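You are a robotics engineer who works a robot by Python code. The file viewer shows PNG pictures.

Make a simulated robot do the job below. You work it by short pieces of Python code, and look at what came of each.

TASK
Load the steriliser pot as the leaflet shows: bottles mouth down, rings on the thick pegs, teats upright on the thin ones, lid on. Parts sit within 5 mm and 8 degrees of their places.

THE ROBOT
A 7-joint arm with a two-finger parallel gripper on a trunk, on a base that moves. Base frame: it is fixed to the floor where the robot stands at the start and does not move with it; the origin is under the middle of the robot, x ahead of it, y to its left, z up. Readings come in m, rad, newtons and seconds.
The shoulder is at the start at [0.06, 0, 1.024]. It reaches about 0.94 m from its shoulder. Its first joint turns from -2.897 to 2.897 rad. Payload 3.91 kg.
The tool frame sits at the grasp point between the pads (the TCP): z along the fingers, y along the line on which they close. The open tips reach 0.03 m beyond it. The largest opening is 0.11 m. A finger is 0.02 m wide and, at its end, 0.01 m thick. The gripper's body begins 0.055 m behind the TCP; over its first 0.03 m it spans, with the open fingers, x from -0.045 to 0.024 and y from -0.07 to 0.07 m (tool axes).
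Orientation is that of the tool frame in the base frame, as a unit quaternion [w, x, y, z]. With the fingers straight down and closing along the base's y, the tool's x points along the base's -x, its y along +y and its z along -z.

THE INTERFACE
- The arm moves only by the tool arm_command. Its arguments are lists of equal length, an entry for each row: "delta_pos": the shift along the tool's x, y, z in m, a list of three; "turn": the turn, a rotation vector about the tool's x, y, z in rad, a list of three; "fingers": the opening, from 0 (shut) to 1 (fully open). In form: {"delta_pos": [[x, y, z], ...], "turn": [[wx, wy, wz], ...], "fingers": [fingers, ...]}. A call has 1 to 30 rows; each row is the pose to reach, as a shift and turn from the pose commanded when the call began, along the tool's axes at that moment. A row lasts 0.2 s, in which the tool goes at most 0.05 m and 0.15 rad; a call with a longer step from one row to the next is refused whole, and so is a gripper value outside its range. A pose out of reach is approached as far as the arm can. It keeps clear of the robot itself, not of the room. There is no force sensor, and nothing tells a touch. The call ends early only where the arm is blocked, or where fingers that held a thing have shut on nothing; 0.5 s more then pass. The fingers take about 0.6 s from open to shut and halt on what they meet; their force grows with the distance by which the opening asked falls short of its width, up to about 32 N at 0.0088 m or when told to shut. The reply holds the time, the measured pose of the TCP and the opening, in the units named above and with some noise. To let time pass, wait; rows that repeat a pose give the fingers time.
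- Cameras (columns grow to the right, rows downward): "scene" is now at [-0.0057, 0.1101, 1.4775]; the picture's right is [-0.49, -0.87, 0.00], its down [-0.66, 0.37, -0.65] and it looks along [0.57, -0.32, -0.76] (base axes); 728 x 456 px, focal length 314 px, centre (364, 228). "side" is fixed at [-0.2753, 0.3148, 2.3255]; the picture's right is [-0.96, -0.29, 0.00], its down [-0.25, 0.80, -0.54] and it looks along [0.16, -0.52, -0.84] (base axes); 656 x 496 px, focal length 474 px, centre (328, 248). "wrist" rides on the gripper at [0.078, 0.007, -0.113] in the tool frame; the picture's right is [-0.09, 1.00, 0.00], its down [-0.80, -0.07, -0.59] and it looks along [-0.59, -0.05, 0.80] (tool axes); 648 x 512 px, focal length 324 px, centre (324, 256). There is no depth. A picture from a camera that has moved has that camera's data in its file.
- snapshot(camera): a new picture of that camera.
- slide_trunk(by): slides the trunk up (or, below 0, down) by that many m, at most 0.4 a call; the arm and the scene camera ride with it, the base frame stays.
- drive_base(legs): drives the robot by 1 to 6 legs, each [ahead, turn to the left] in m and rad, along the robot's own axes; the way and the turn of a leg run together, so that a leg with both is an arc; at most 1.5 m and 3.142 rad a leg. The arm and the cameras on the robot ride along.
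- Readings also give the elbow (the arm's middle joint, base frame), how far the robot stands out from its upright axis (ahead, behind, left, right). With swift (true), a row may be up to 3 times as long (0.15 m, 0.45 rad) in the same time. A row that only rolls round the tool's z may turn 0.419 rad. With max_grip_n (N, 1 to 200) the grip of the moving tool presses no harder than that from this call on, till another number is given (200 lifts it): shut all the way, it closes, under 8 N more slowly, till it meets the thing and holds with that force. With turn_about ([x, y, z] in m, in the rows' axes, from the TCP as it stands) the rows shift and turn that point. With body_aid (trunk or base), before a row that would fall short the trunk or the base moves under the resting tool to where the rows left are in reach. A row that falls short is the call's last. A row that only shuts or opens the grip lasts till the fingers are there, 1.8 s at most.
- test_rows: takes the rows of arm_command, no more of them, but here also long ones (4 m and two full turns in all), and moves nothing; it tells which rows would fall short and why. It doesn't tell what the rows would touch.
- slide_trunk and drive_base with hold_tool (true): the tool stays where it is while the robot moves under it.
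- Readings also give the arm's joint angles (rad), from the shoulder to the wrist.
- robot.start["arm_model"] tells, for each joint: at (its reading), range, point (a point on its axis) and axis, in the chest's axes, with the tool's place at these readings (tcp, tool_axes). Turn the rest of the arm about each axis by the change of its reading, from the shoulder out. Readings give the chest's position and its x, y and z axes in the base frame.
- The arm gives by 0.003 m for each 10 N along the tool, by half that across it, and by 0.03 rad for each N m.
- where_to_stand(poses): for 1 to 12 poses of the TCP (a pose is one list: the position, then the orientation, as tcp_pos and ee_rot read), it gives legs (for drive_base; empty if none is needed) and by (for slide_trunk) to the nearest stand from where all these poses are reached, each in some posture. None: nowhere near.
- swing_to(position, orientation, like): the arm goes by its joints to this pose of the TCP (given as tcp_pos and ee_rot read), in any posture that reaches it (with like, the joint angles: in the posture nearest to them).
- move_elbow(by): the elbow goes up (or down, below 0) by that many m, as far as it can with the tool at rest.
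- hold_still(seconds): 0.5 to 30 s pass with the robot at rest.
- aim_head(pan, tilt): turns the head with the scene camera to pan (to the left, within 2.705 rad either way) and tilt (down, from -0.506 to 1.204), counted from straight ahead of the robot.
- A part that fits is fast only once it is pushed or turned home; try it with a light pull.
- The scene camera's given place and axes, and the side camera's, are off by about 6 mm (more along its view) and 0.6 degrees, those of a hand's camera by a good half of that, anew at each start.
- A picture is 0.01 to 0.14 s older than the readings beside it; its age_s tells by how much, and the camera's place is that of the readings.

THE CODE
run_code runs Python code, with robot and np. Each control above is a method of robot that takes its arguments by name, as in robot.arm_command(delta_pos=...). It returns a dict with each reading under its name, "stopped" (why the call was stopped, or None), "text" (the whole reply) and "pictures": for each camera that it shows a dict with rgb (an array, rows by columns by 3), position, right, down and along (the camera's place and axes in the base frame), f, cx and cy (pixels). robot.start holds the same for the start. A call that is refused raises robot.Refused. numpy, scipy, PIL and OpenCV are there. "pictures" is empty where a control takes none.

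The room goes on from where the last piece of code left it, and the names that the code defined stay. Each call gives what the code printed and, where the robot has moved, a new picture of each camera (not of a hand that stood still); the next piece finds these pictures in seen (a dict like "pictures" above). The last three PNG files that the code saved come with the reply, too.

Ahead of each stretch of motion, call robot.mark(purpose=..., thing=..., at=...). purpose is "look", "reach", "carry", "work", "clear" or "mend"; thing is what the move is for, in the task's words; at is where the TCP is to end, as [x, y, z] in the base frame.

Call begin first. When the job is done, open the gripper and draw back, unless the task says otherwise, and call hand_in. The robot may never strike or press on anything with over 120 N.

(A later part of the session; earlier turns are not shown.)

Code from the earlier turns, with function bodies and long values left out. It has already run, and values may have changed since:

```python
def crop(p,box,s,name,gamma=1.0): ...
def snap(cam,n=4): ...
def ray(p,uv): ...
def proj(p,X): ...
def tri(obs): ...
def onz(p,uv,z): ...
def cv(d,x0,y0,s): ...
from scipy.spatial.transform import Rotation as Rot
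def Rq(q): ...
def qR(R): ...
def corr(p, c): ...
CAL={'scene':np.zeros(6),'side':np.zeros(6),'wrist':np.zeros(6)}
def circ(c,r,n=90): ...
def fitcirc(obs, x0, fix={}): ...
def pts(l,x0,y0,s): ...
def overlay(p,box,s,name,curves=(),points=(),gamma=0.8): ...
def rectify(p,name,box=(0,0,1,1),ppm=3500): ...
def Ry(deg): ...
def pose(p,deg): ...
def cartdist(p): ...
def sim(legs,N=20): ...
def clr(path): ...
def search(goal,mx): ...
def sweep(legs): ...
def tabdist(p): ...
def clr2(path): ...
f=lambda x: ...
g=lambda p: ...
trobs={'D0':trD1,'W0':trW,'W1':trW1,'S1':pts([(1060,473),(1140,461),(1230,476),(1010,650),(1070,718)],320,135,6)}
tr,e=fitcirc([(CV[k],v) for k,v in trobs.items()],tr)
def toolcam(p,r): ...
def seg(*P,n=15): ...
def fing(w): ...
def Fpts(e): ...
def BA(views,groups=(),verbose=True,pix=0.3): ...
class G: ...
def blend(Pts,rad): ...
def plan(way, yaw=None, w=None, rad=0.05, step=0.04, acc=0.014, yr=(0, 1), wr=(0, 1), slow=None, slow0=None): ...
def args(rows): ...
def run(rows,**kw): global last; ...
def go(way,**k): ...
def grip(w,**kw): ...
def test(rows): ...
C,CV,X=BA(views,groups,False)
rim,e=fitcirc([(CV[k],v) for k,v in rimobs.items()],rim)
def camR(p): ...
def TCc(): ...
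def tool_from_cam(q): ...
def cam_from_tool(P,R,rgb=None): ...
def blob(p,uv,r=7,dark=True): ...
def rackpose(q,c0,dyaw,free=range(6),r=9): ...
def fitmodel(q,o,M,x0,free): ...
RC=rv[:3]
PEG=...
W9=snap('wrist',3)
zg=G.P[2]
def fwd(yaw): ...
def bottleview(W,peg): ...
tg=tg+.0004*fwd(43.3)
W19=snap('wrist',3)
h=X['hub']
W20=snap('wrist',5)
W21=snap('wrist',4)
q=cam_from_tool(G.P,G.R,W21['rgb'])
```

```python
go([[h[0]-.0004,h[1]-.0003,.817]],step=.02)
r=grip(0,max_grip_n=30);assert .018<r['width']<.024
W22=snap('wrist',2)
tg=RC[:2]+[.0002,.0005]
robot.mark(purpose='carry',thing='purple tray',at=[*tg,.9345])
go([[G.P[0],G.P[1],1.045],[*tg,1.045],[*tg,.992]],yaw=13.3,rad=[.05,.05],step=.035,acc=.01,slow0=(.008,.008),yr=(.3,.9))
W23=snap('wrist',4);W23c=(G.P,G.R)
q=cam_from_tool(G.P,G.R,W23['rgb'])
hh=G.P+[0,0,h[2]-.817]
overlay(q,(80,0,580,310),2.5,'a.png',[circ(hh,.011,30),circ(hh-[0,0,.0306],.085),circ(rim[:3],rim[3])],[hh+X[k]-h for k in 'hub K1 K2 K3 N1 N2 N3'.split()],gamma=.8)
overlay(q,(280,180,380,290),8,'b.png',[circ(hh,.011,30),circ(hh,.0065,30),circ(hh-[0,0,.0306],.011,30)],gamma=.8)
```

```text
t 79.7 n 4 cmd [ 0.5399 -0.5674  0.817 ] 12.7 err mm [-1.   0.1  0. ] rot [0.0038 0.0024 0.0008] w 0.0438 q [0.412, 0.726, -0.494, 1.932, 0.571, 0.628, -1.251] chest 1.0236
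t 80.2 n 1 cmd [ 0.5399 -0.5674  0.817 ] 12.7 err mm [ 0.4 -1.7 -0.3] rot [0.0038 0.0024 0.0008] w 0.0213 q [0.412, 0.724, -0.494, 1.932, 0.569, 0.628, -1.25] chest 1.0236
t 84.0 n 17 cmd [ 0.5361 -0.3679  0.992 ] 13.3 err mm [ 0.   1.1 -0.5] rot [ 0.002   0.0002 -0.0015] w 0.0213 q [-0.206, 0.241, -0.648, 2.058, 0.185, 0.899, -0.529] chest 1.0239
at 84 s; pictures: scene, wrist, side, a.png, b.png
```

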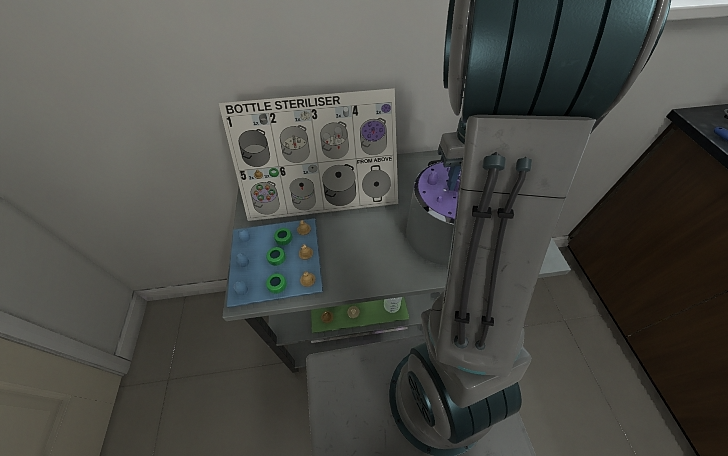

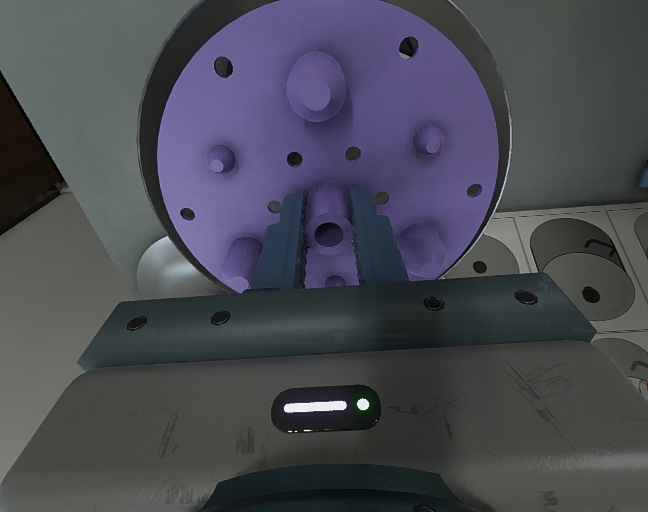

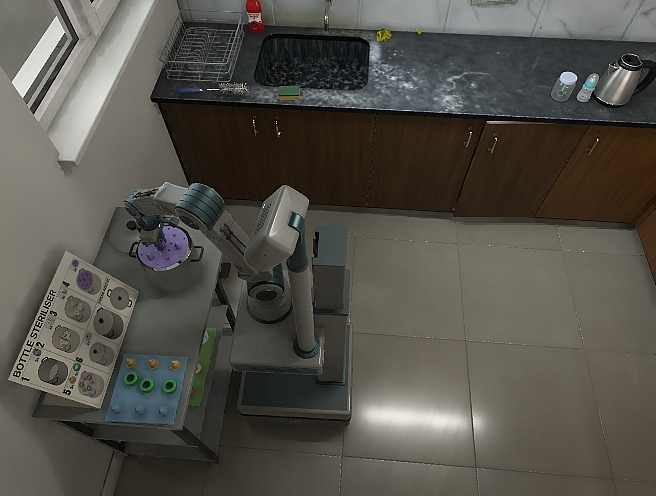

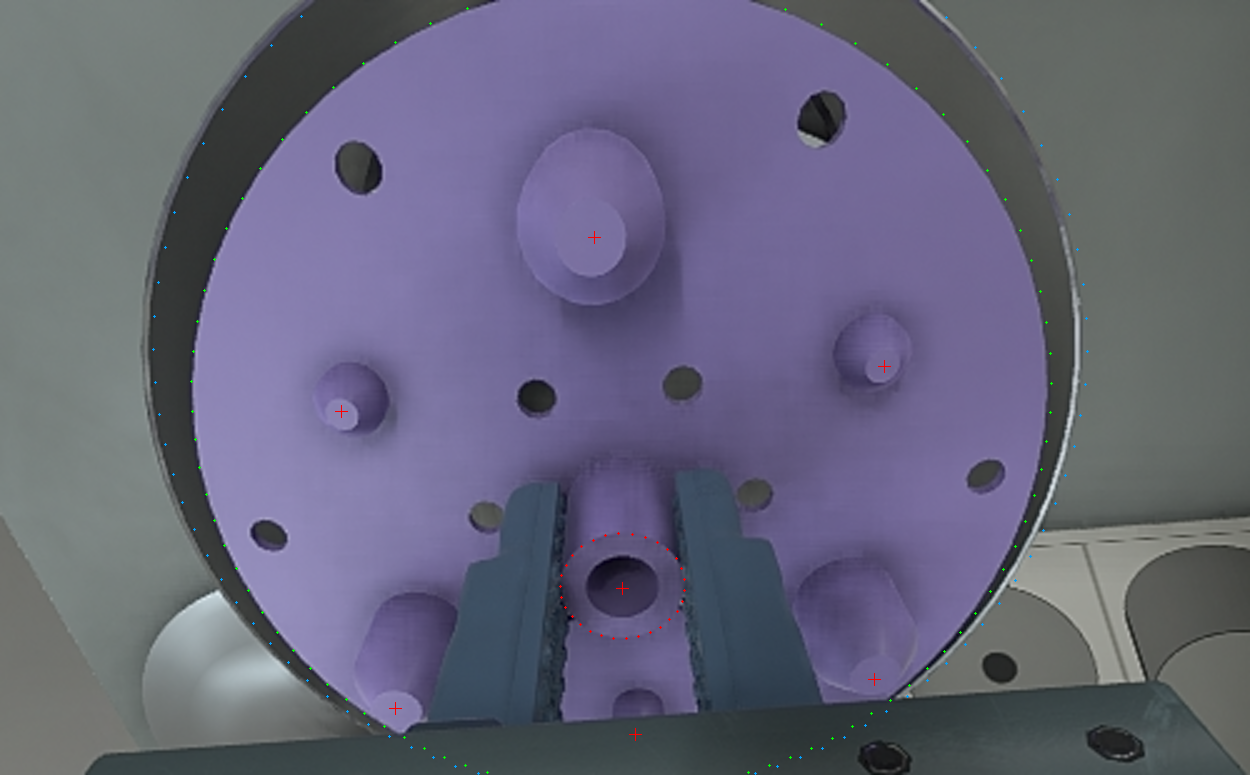

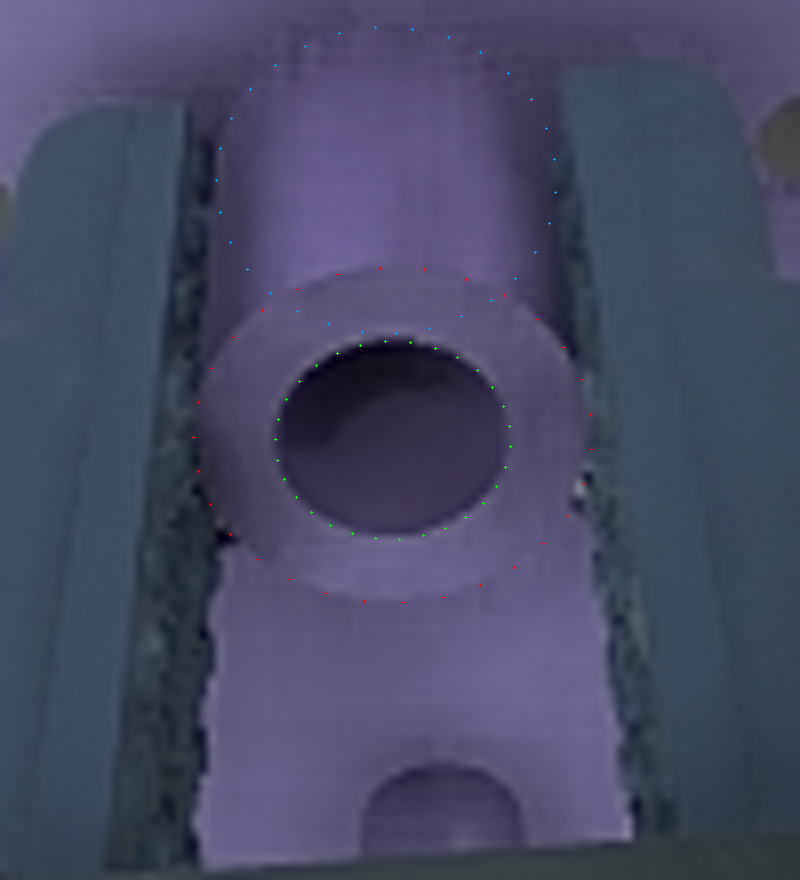

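```python
tg=np.array([.5360,-.3684])
go([[*tg,.9345]],step=.007)
W24=snap('wrist',4);W24c=(G.P,G.R)
q=cam_from_tool(G.P,G.R,W24['rgb'])
hh=G.P+[0,0,h[2]-.817]
overlay(q,(80,0,580,310),2.5,'a.png',[circ(hh,.011,30),circ(hh-[0,0,.0306],.085),circ(rim[:3],rim[3])],[hh+X[k]-h for k in 'hub K1 K2 K3 N1 N2 N3'.split()],gamma=.8)
overlay(q,(280,180,380,290),8,'b.png',[circ(hh,.011,30),circ(hh,.0065,30),circ(hh-[0,0,.0306],.011,30)],[[*RC[:2],RC[2]+.145]],gamma=.8)
```

```text
t 86.1 n 9 cmd [ 0.536  -0.3684  0.9345] 13.3 err mm [ 0.5 -0.3  2.5] rot [ 0.0022 -0.0018 -0.0015] w 0.0213 q [-0.143, 0.34, -0.597, 2.121, 0.279, 0.754, -0.618] chest 1.0241
at 86 s; pictures: scene, wrist, side, a.png, b.png
```

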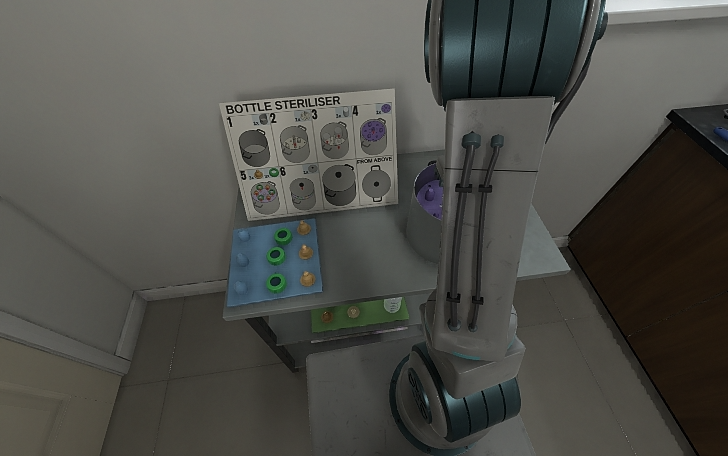

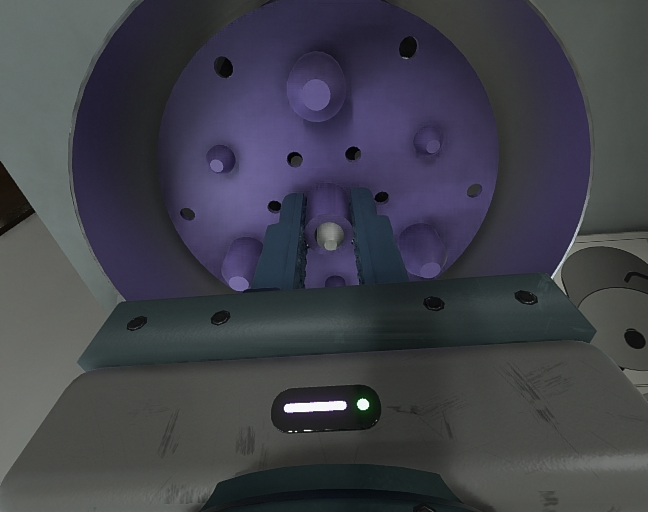

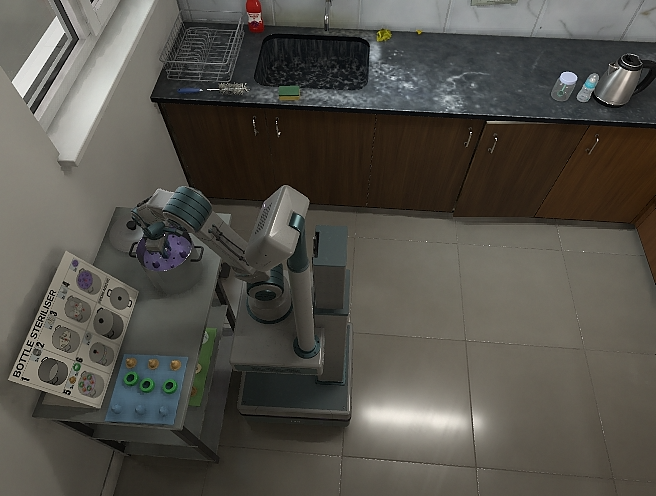

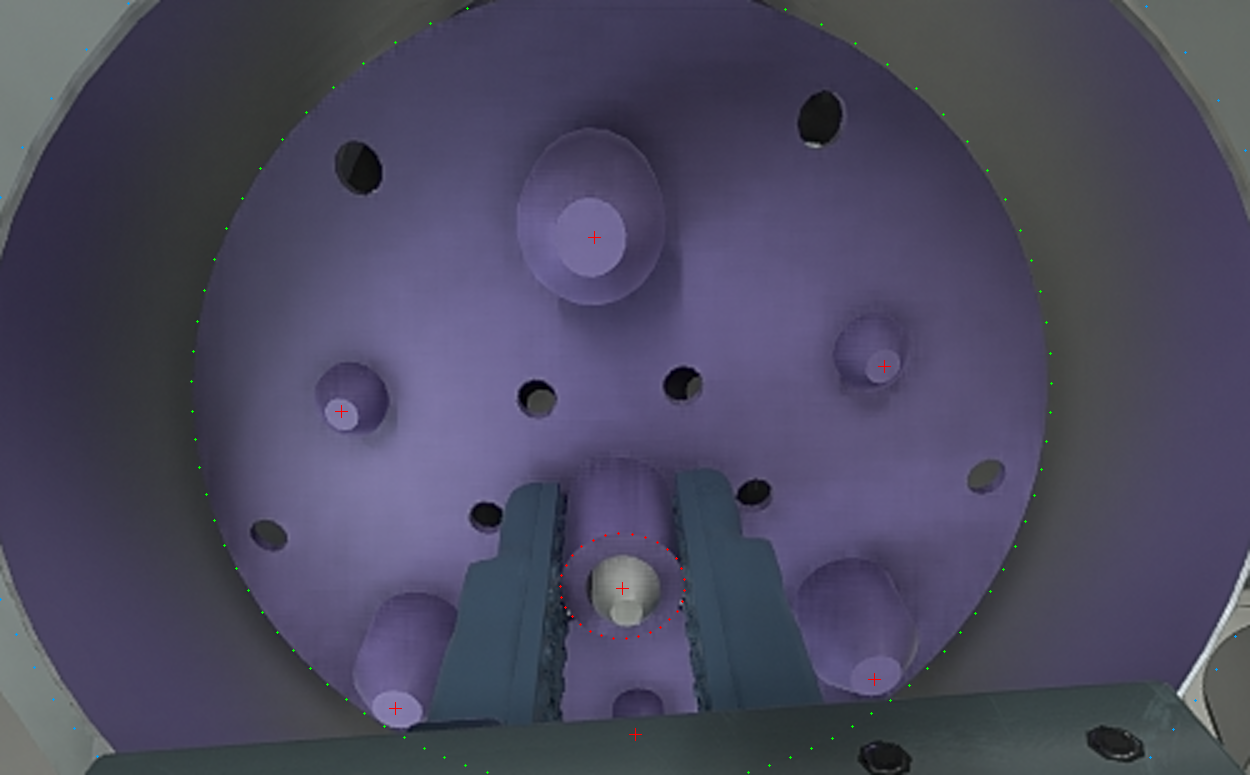

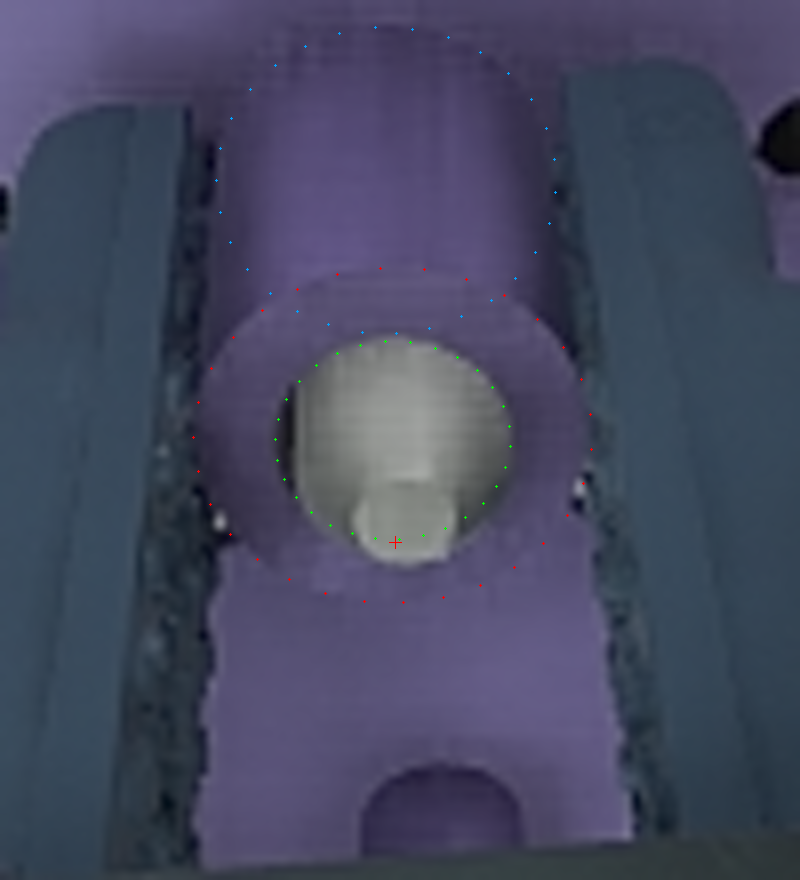

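```python
robot.mark(purpose='clear',thing='purple tray',at=[*tg,1.0])
grip(.040)
W25=snap('wrist',4);W25c=(G.P,G.R)
q=cam_from_tool(G.P,G.R,W25['rgb'])
overlay(q,(170,20,490,300),4,'a.png',[circ(hh,.011,30),circ(hh-[0,0,.0306],.085)],[hh+X[k]-h for k in 'hub K1 K2 K3 N1 N2 N3'.split()],gamma=.8)
def teatc(T): return [circ([*T[:2],z],r_,40) for z,r_ in((.7845,.0185),(.7845,.013),(.795,.013),(.805,.009),(.8175,.006))]
def ringc(T): return [circ([*T[:2],z],r_,50) for z,r_ in((.8031,.0125),(.801,.024),(.783,.024))]
overlay(CV['W3'],(465,70,620,165),8,'b.png',teatc(X['T3'])+ringc(X['R3']))
overlay(corr(W9,CAL['wrist']),(60,125,255,220),7,'c.png',teatc(X['T3'])+ringc(X['R3']))
```

```text
t 86.6 n 1 cmd [ 0.536  -0.3684  0.9345] 13.3 err mm [-1.2 -1.4  0.2] rot [ 0.002   0.0002 -0.0015] w 0.0402 q [-0.141, 0.344, -0.595, 2.124, 0.281, 0.749, -0.621] chest 1.0238
at 87 s; pictures: scene, wrist, side, a.png, b.png, c.png
```

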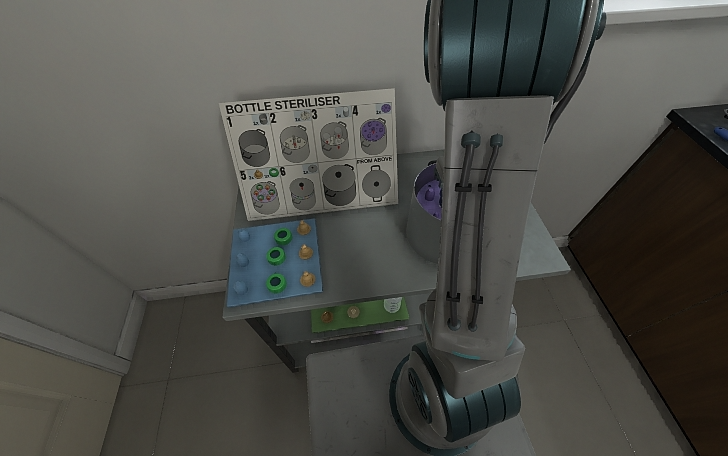

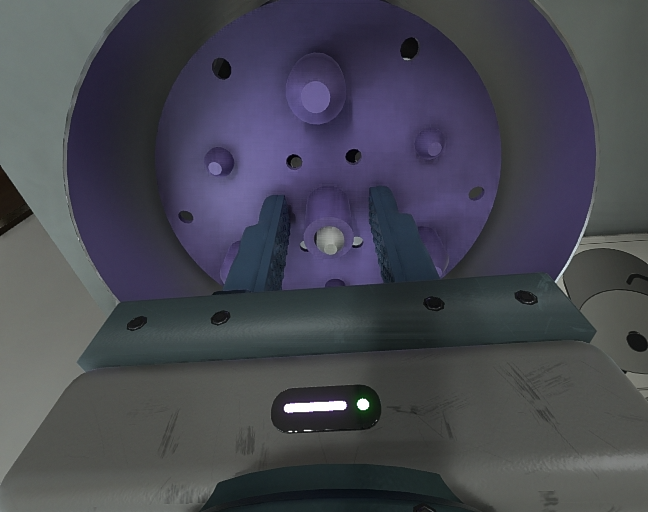

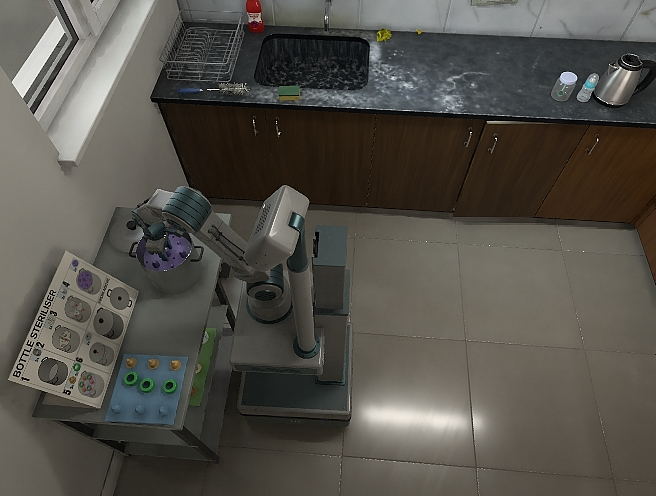

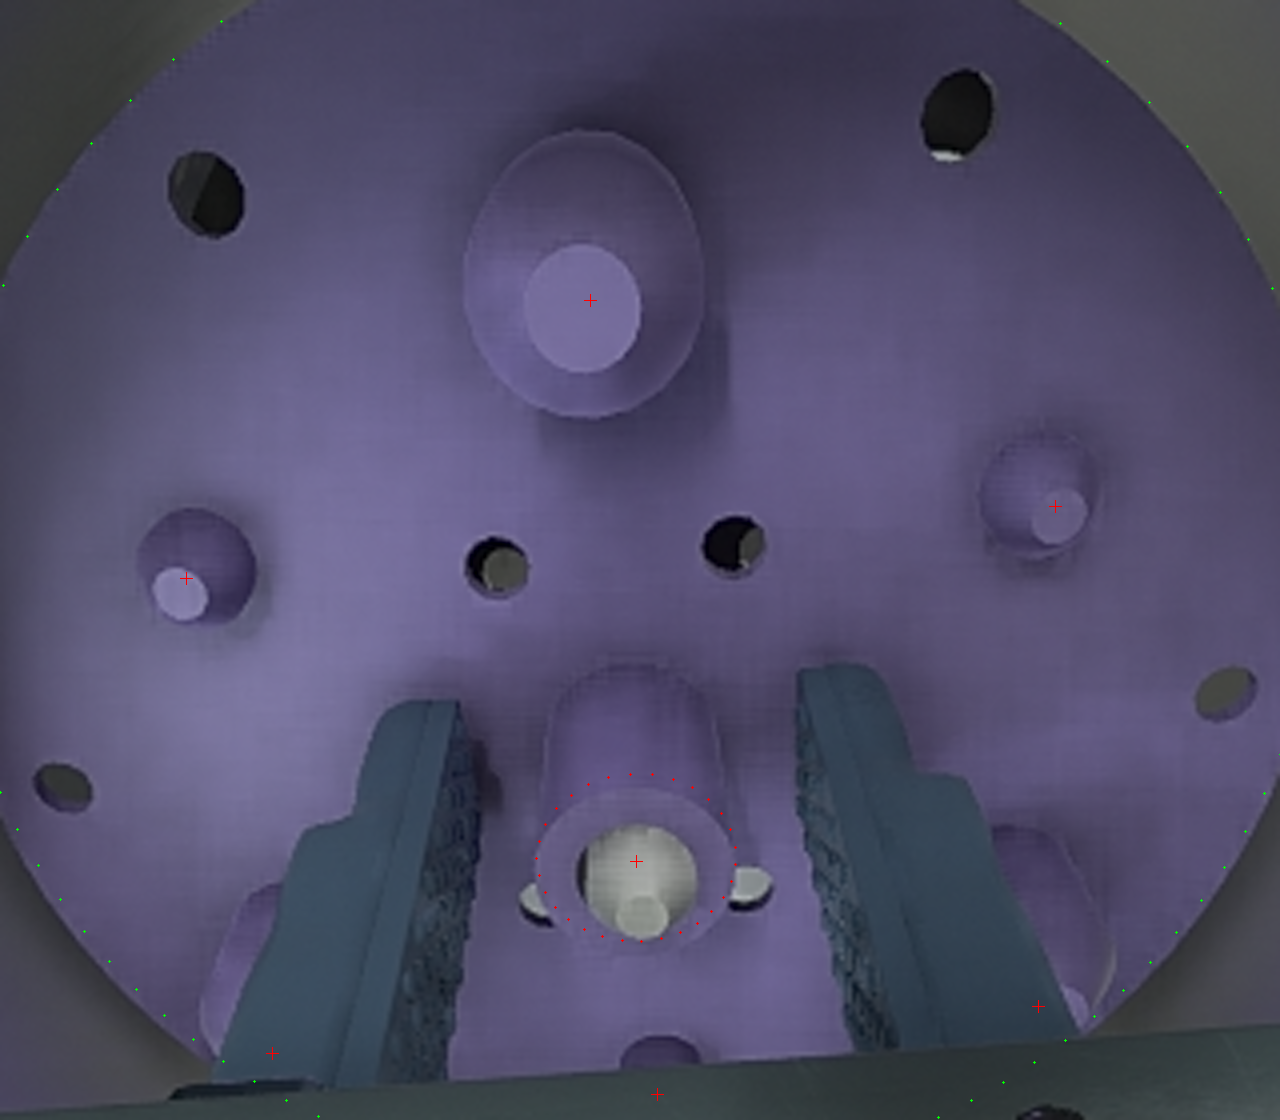

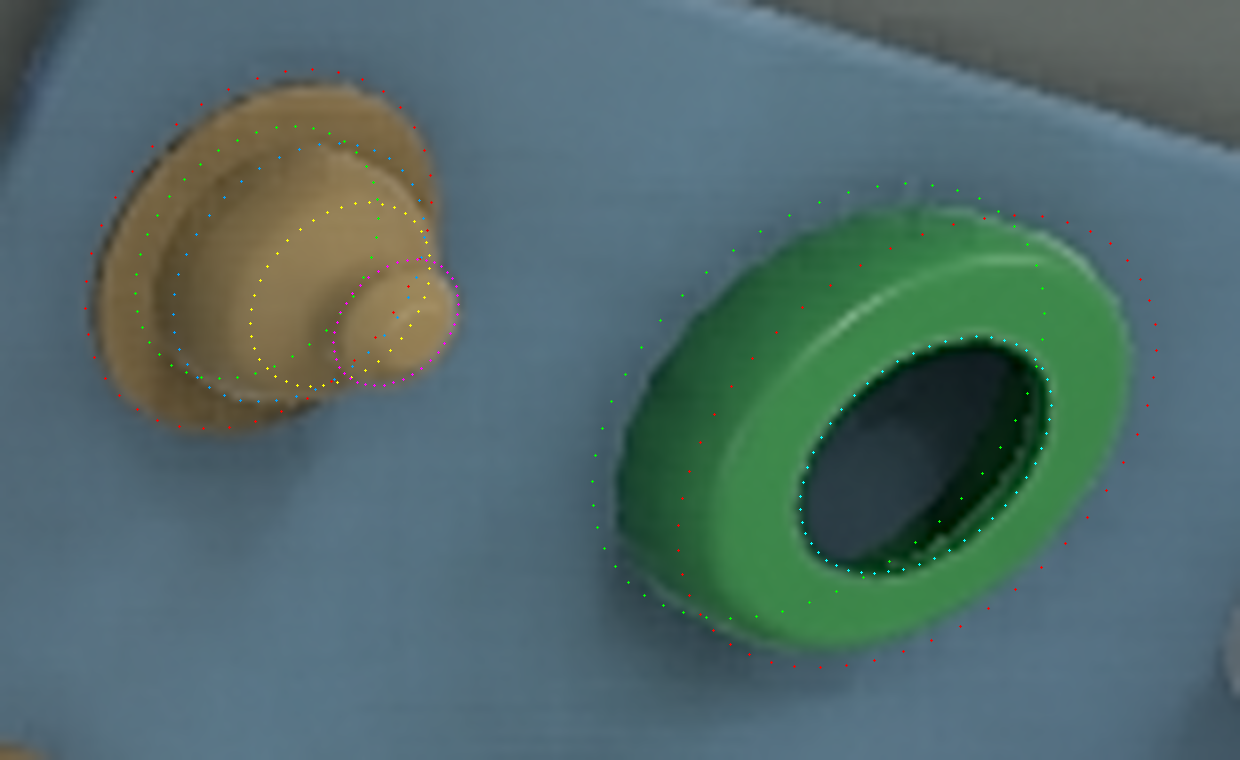

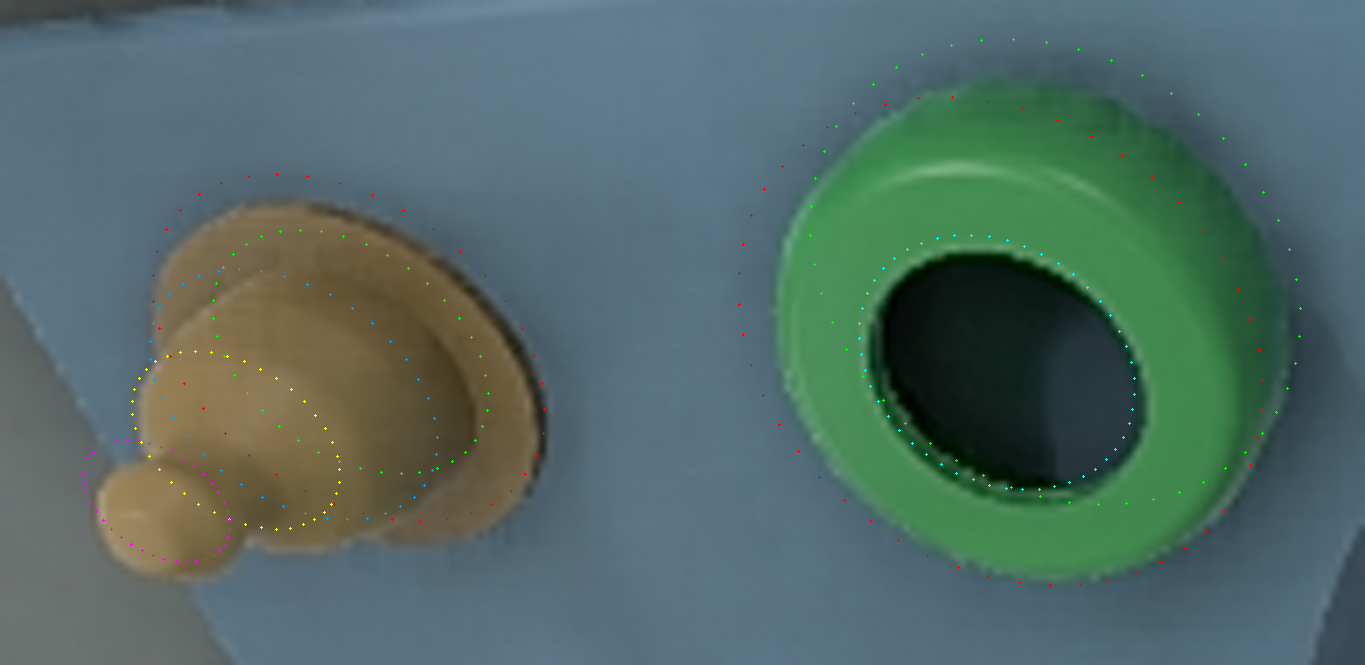

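```python
TM={'hub':np.zeros(3)}
for k,ang,z in(('K1',180,-.0045),('K2',-60,-.0045),('K3',60,-.0045),('N1',-120,-.0226),('N2',120,-.0226),('N3',0,-.0226)):TM[k]=np.r_[.056*fwd(ang),z]
o25=cv(dict(K1=(583,308),N1=(180,593),N2=(1058,515),hub=(635,876)),170,20,4)
v1=fitmodel(cam_from_tool(G.P,G.R),o25,TM,[*hh,0,0,.23],[0,1,2,5]);v2=fitmodel(corr(W25,CAL['wrist']),o25,TM,[*hh,0,0,.23],[0,1,2,5])
tv=(v1+v2)/2
TP={k:tv[:3]+Rot.from_rotvec([0,0,tv[5]]).apply(v) for k,v in TM.items()};print(TP)
ZT=tv[2]-.0302;print('tray top',ZT)
b=X['R3']
robot.mark(purpose='reach',thing='first ring',at=[b[0],b[1],.8165])
go([[G.P[0],G.P[1],1.03],[b[0],b[1],.98],[b[0],b[1],.855]],yaw=35,w=.064,rad=[.045,.10],wr=(.2,.7),yr=(.17,.85),step=.045)
W26=snap('wrist',3)
def ringview(W,k):
    q=cam_from_tool(G.P,G.R,W['rgb']);T=X[k]
    overlay(q,(160,90,480,300),4,'a.png',[circ(T,.0125,40),circ(T-[0,0,.002],.022,60),circ([*T[:2],.7825],.022,60)],[X[k] for k in 'T1 T2 T3'.split()])
ringview(W26,'R3')
```

```text
fit [ 0.5363 -0.3686  0.932   0.      0.      0.2303] rms 0.30255462528153715
fit [ 0.5361 -0.3701  0.9316  0.      0.      0.2292] rms 0.3419548373149424
{'hub': array([ 0.5362, -0.3693,  0.9318]), 'K1': array([ 0.4817, -0.3821,  0.9273]), 'K2': array([ 0.5745, -0.4102,  0.9273]), 'K3': array([ 0.5524, -0.3157,  0.9273]), 'N1': array([ 0.52  , -0.4229,  0.9092]), 'N2': array([ 0.4979, -0.3285,  0.9092]), 'N3': array([ 0.5907, -0.3566,  0.9092])}
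tray top 0.9015763418655295
t 90.4 n 17 cmd [0.3542 0.0327 0.855 ] 35.0 err mm [ 0.1 -1.1 -1.2] rot [ 0.0025 -0.0013 -0.0015] w 0.0634 q [-0.871, 0.476, -0.129, 2.145, 0.117, 0.524, 0.291] chest 1.0238
at 90 s; pictures: scene, wrist, side, a.png
```

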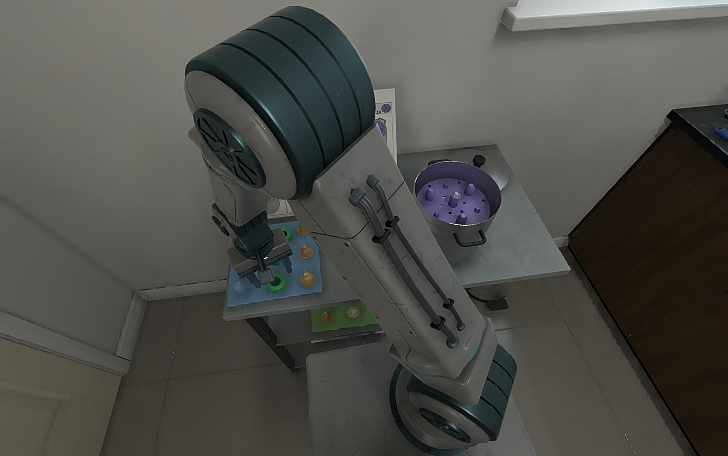

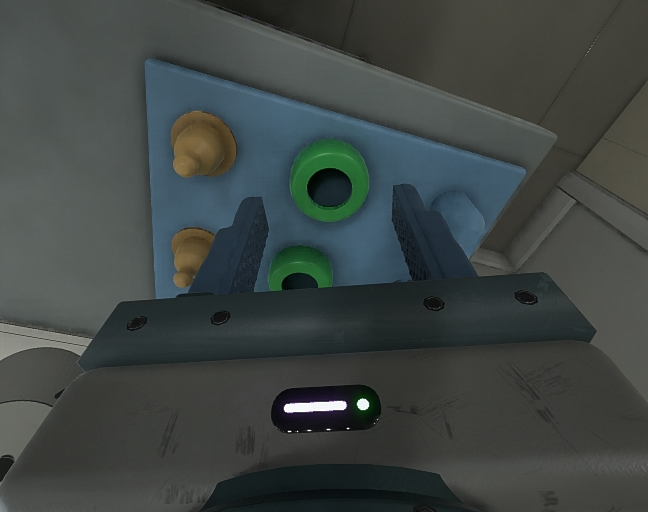

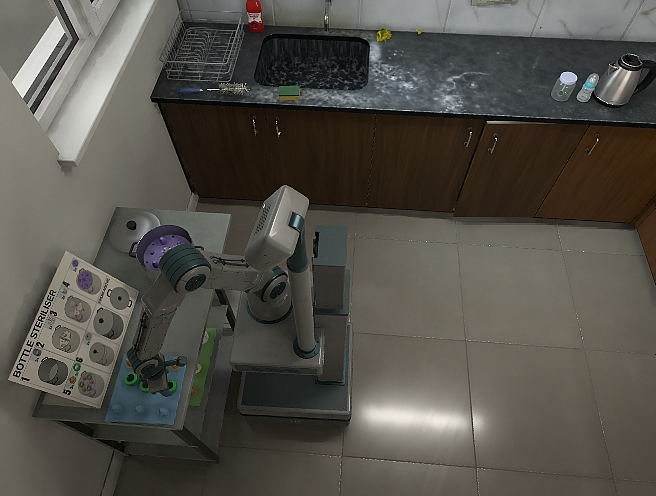

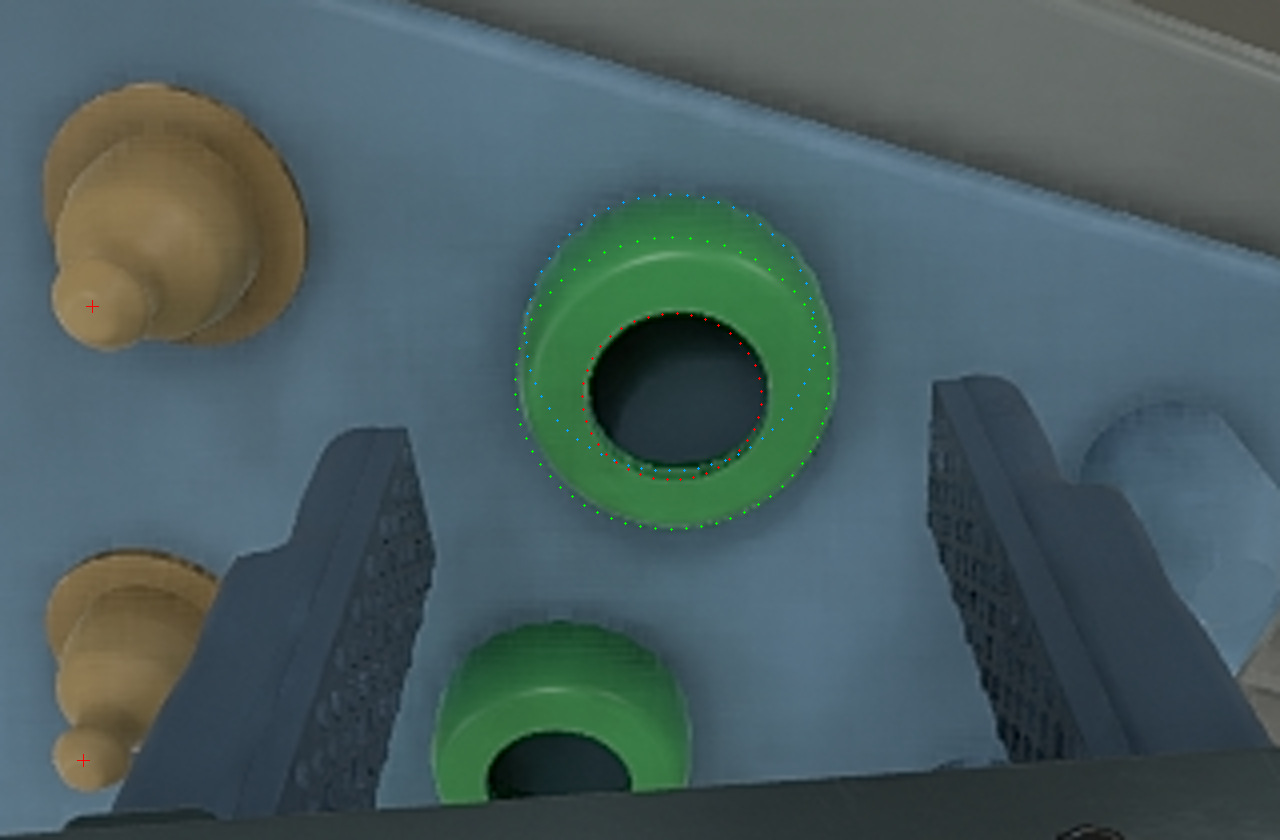

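```python
for k in TP:TP[k]=TP[k]+[0,.0006,0]
go([[*(b[:2]+.0006*fwd(G.yaw+90)),.8165]],step=.018)
r=grip(0,max_grip_n=18);assert .040<r['width']<.047
zg=G.P[2];ZR=zg+ZT-.7824
tg=TP['K3'][:2]
robot.mark(purpose='carry',thing='first ring',at=[*tg,ZR])
go([[G.P[0],G.P[1],1.02],[*tg,1.06],[*tg,1.015]],yaw=73.2,rad=[.15,.045],step=.042,acc=.013,slow0=(.006,.008),yr=(.12,.9))
W27=snap('wrist',4)
def trayview(W,name='a.png',held='ring',box=(150,20,500,300),s=3.5):
    q=cam_from_tool(G.P,G.R,W['rgb']);cur=[circ(rim[:3]-[0,0,.001],rim[3])]
    if held=='ring':
        T=G.P+[0,0,.8031-zg];cur+=[circ(T,.0125,40),circ(T-[0,0,.002],.022,60)]
    if held=='teat':
        cur+=[circ(G.P+[0,0,.7845-zg],.018,50),circ(G.P+[0,0,.8175-zg],.006,24)]
    overlay(q,box,s,name,cur,list(TP.values()),gamma=.7)
trayview(W27)
```

```text
t 91.7 n 4 cmd [0.3538 0.0332 0.8165] 35.0 err mm [1.3 0.5 1. ] rot [ 0.0025 -0.0013 -0.0015] w 0.0633 q [-0.852, 0.565, -0.106, 2.147, 0.134, 0.435, 0.278] chest 1.0239
t 93.1 n 1 cmd [0.3538 0.0332 0.8165] 35.0 err mm [1.4 0.3 1. ] rot [ 0.      0.     -0.0015] w 0.0431 q [-0.85, 0.565, -0.105, 2.147, 0.134, 0.436, 0.276] chest 1.0238
t 97.2 n 18 cmd [ 0.5524 -0.3151  1.015 ] 73.2 err mm [ 0.1 -0.2  0.2] rot [-0.0016 -0.0012 -0.0006] w 0.0428 q [-0.236, 0.223, -0.538, 1.986, 0.14, 0.965, -1.4] chest 1.0244
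at 97 s; pictures: scene, wrist, side, a.png
```

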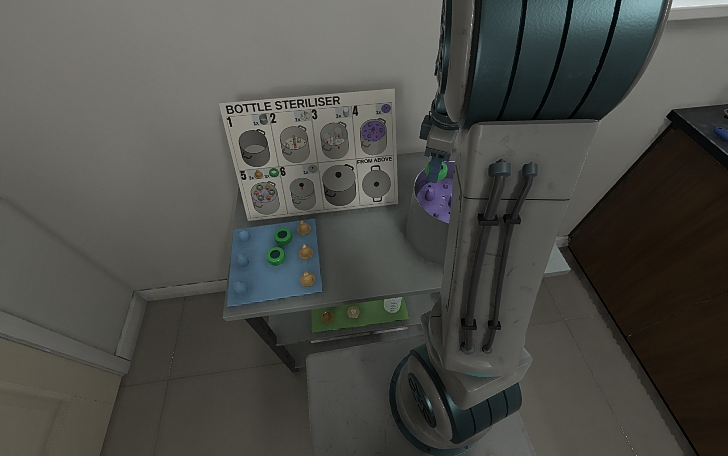

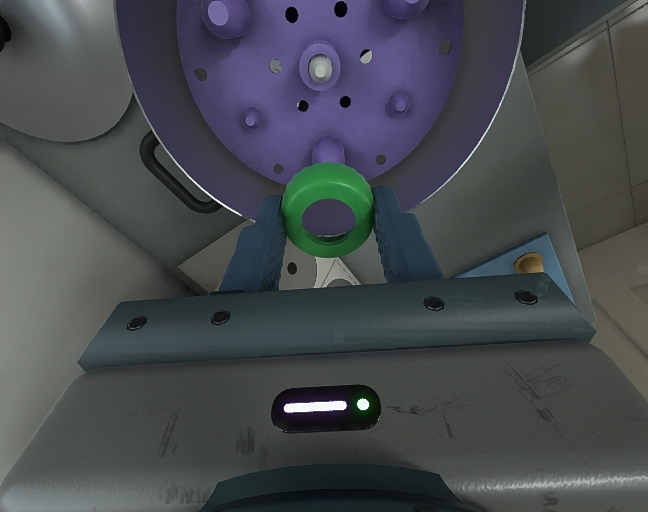

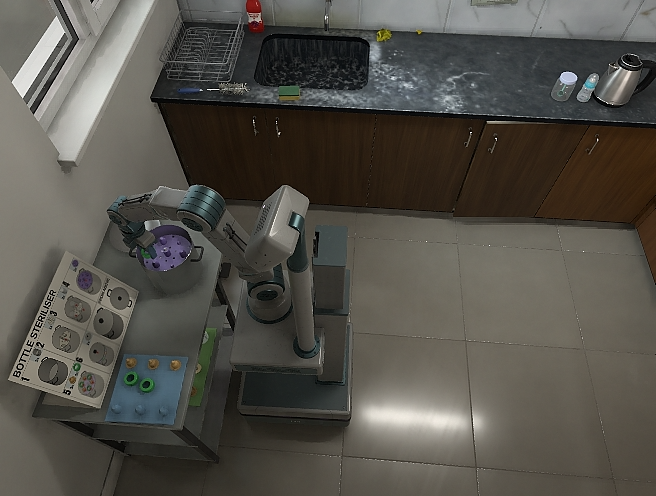

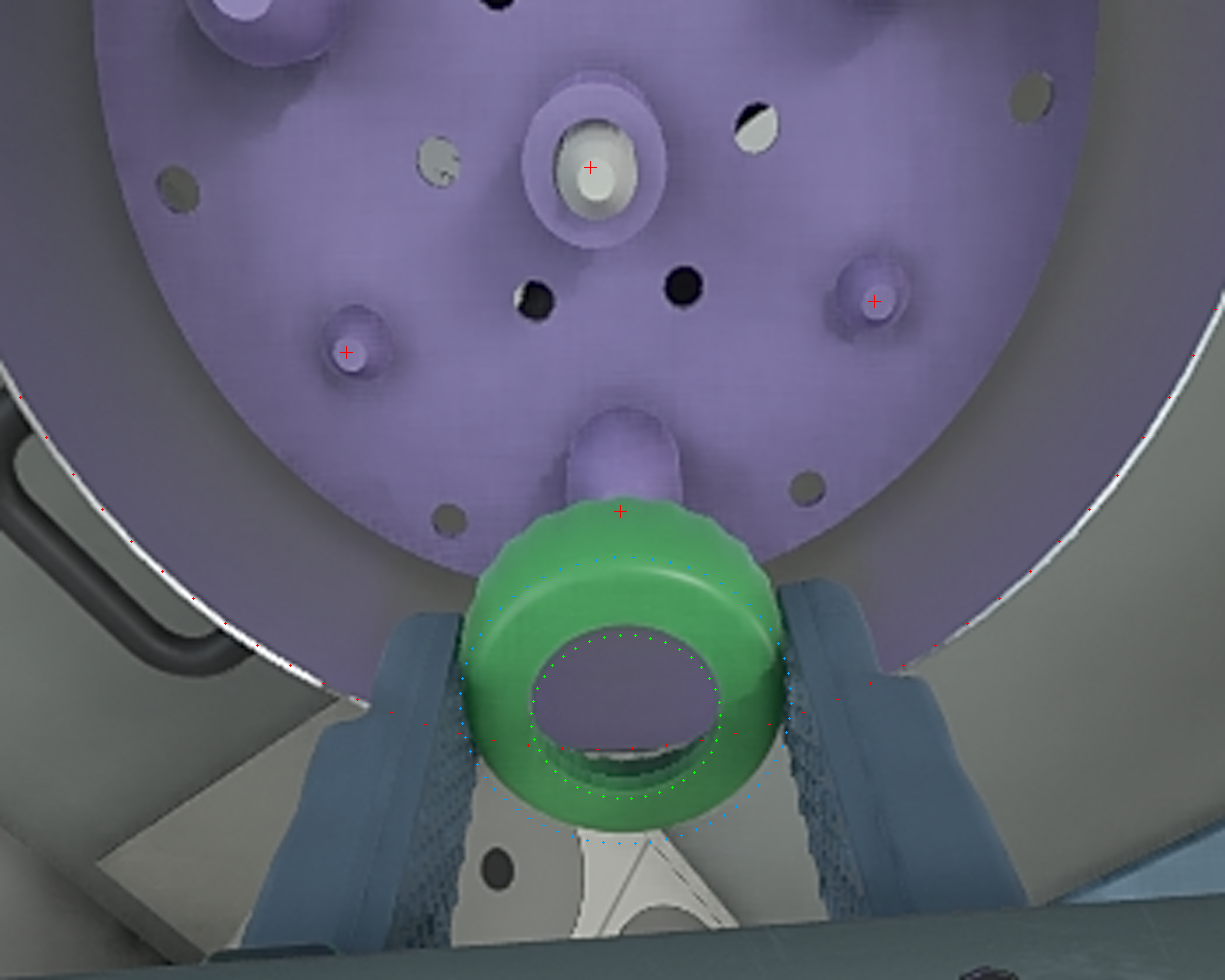

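```python
tg=tg+.0009*fwd(G.yaw)+.0005*fwd(G.yaw+90)
go([[*tg,ZR+.0008]],step=.02,slow=(.02,.006))
W28=snap('wrist',3);trayview(W28)
```

```text
t 99.0 n 8 cmd [ 0.5522 -0.3141  0.9365] 73.2 err mm [-0.7 -1.1  0.3] rot [-0.0016 -0.0012 -0.0006] w 0.0428 q [-0.176, 0.349, -0.483, 2.08, 0.234, 0.761, -1.482] chest 1.0246
at 99 s; pictures: scene, wrist, side, a.png
```

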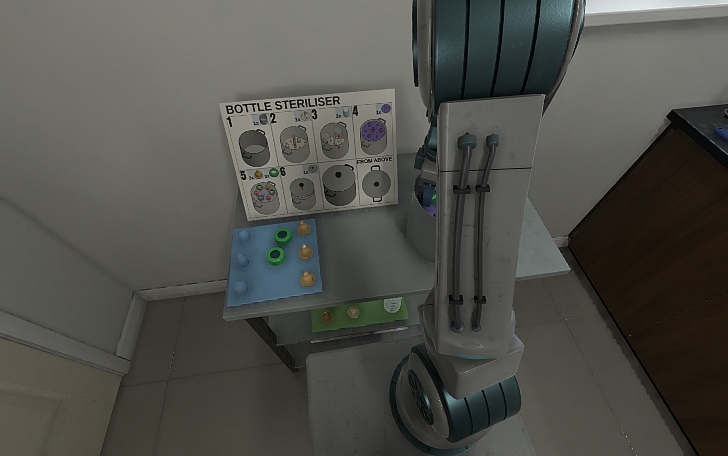

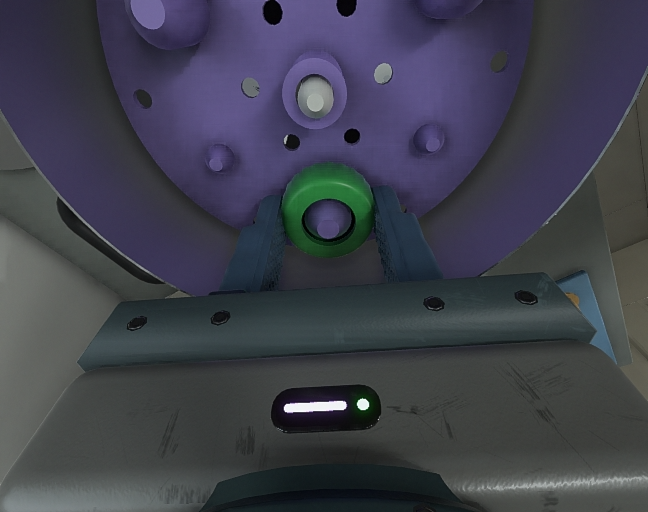

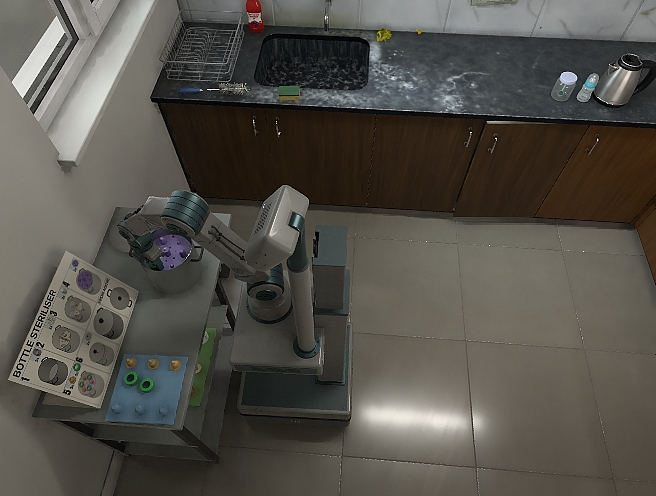

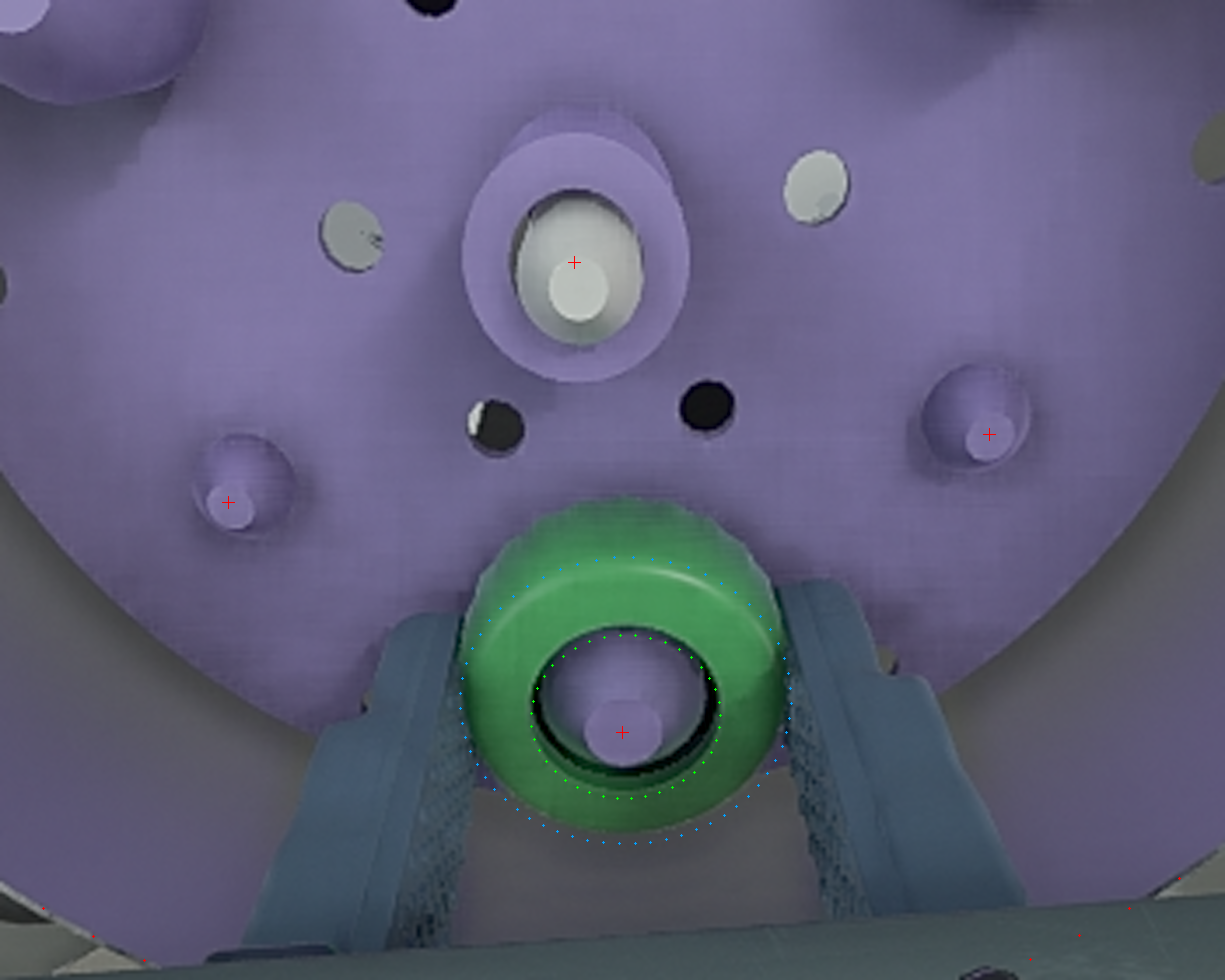

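```python
robot.mark(purpose='clear',thing='first ring',at=[*tg,1.0])
grip(.058)
W29=snap('wrist',2);trayview(W29,'b.png')
b=X['R2']
robot.mark(purpose='reach',thing='second ring',at=[b[0],b[1],.8165])
go([[G.P[0],G.P[1],1.03],[b[0],b[1],.98],[b[0],b[1],.855]],yaw=13,w=.062,rad=[.045,.10],wr=(.2,.7),yr=(.15,.9),step=.045)
W30=snap('wrist',3);ringview(W30,'R2')
```

```text
t 99.6 n 1 cmd [ 0.5522 -0.3141  0.9365] 73.2 err mm [-0.6 -0.9  0.2] rot [-0.0016 -0.0012 -0.0006] w 0.058 q [-0.176, 0.351, -0.483, 2.08, 0.234, 0.761, -1.482] chest 1.0246
t 103.2 n 16 cmd [0.4269 0.0514 0.855 ] 13.0 err mm [ 1.3 -0.2 -1.6] rot [-0.0022  0.0018 -0.0025] w 0.0609 q [-0.904, 0.597, -0.321, 1.948, 0.302, 0.644, 0.412] chest 1.0244
at 103 s; pictures: scene, wrist, side, b.png, a.png
```

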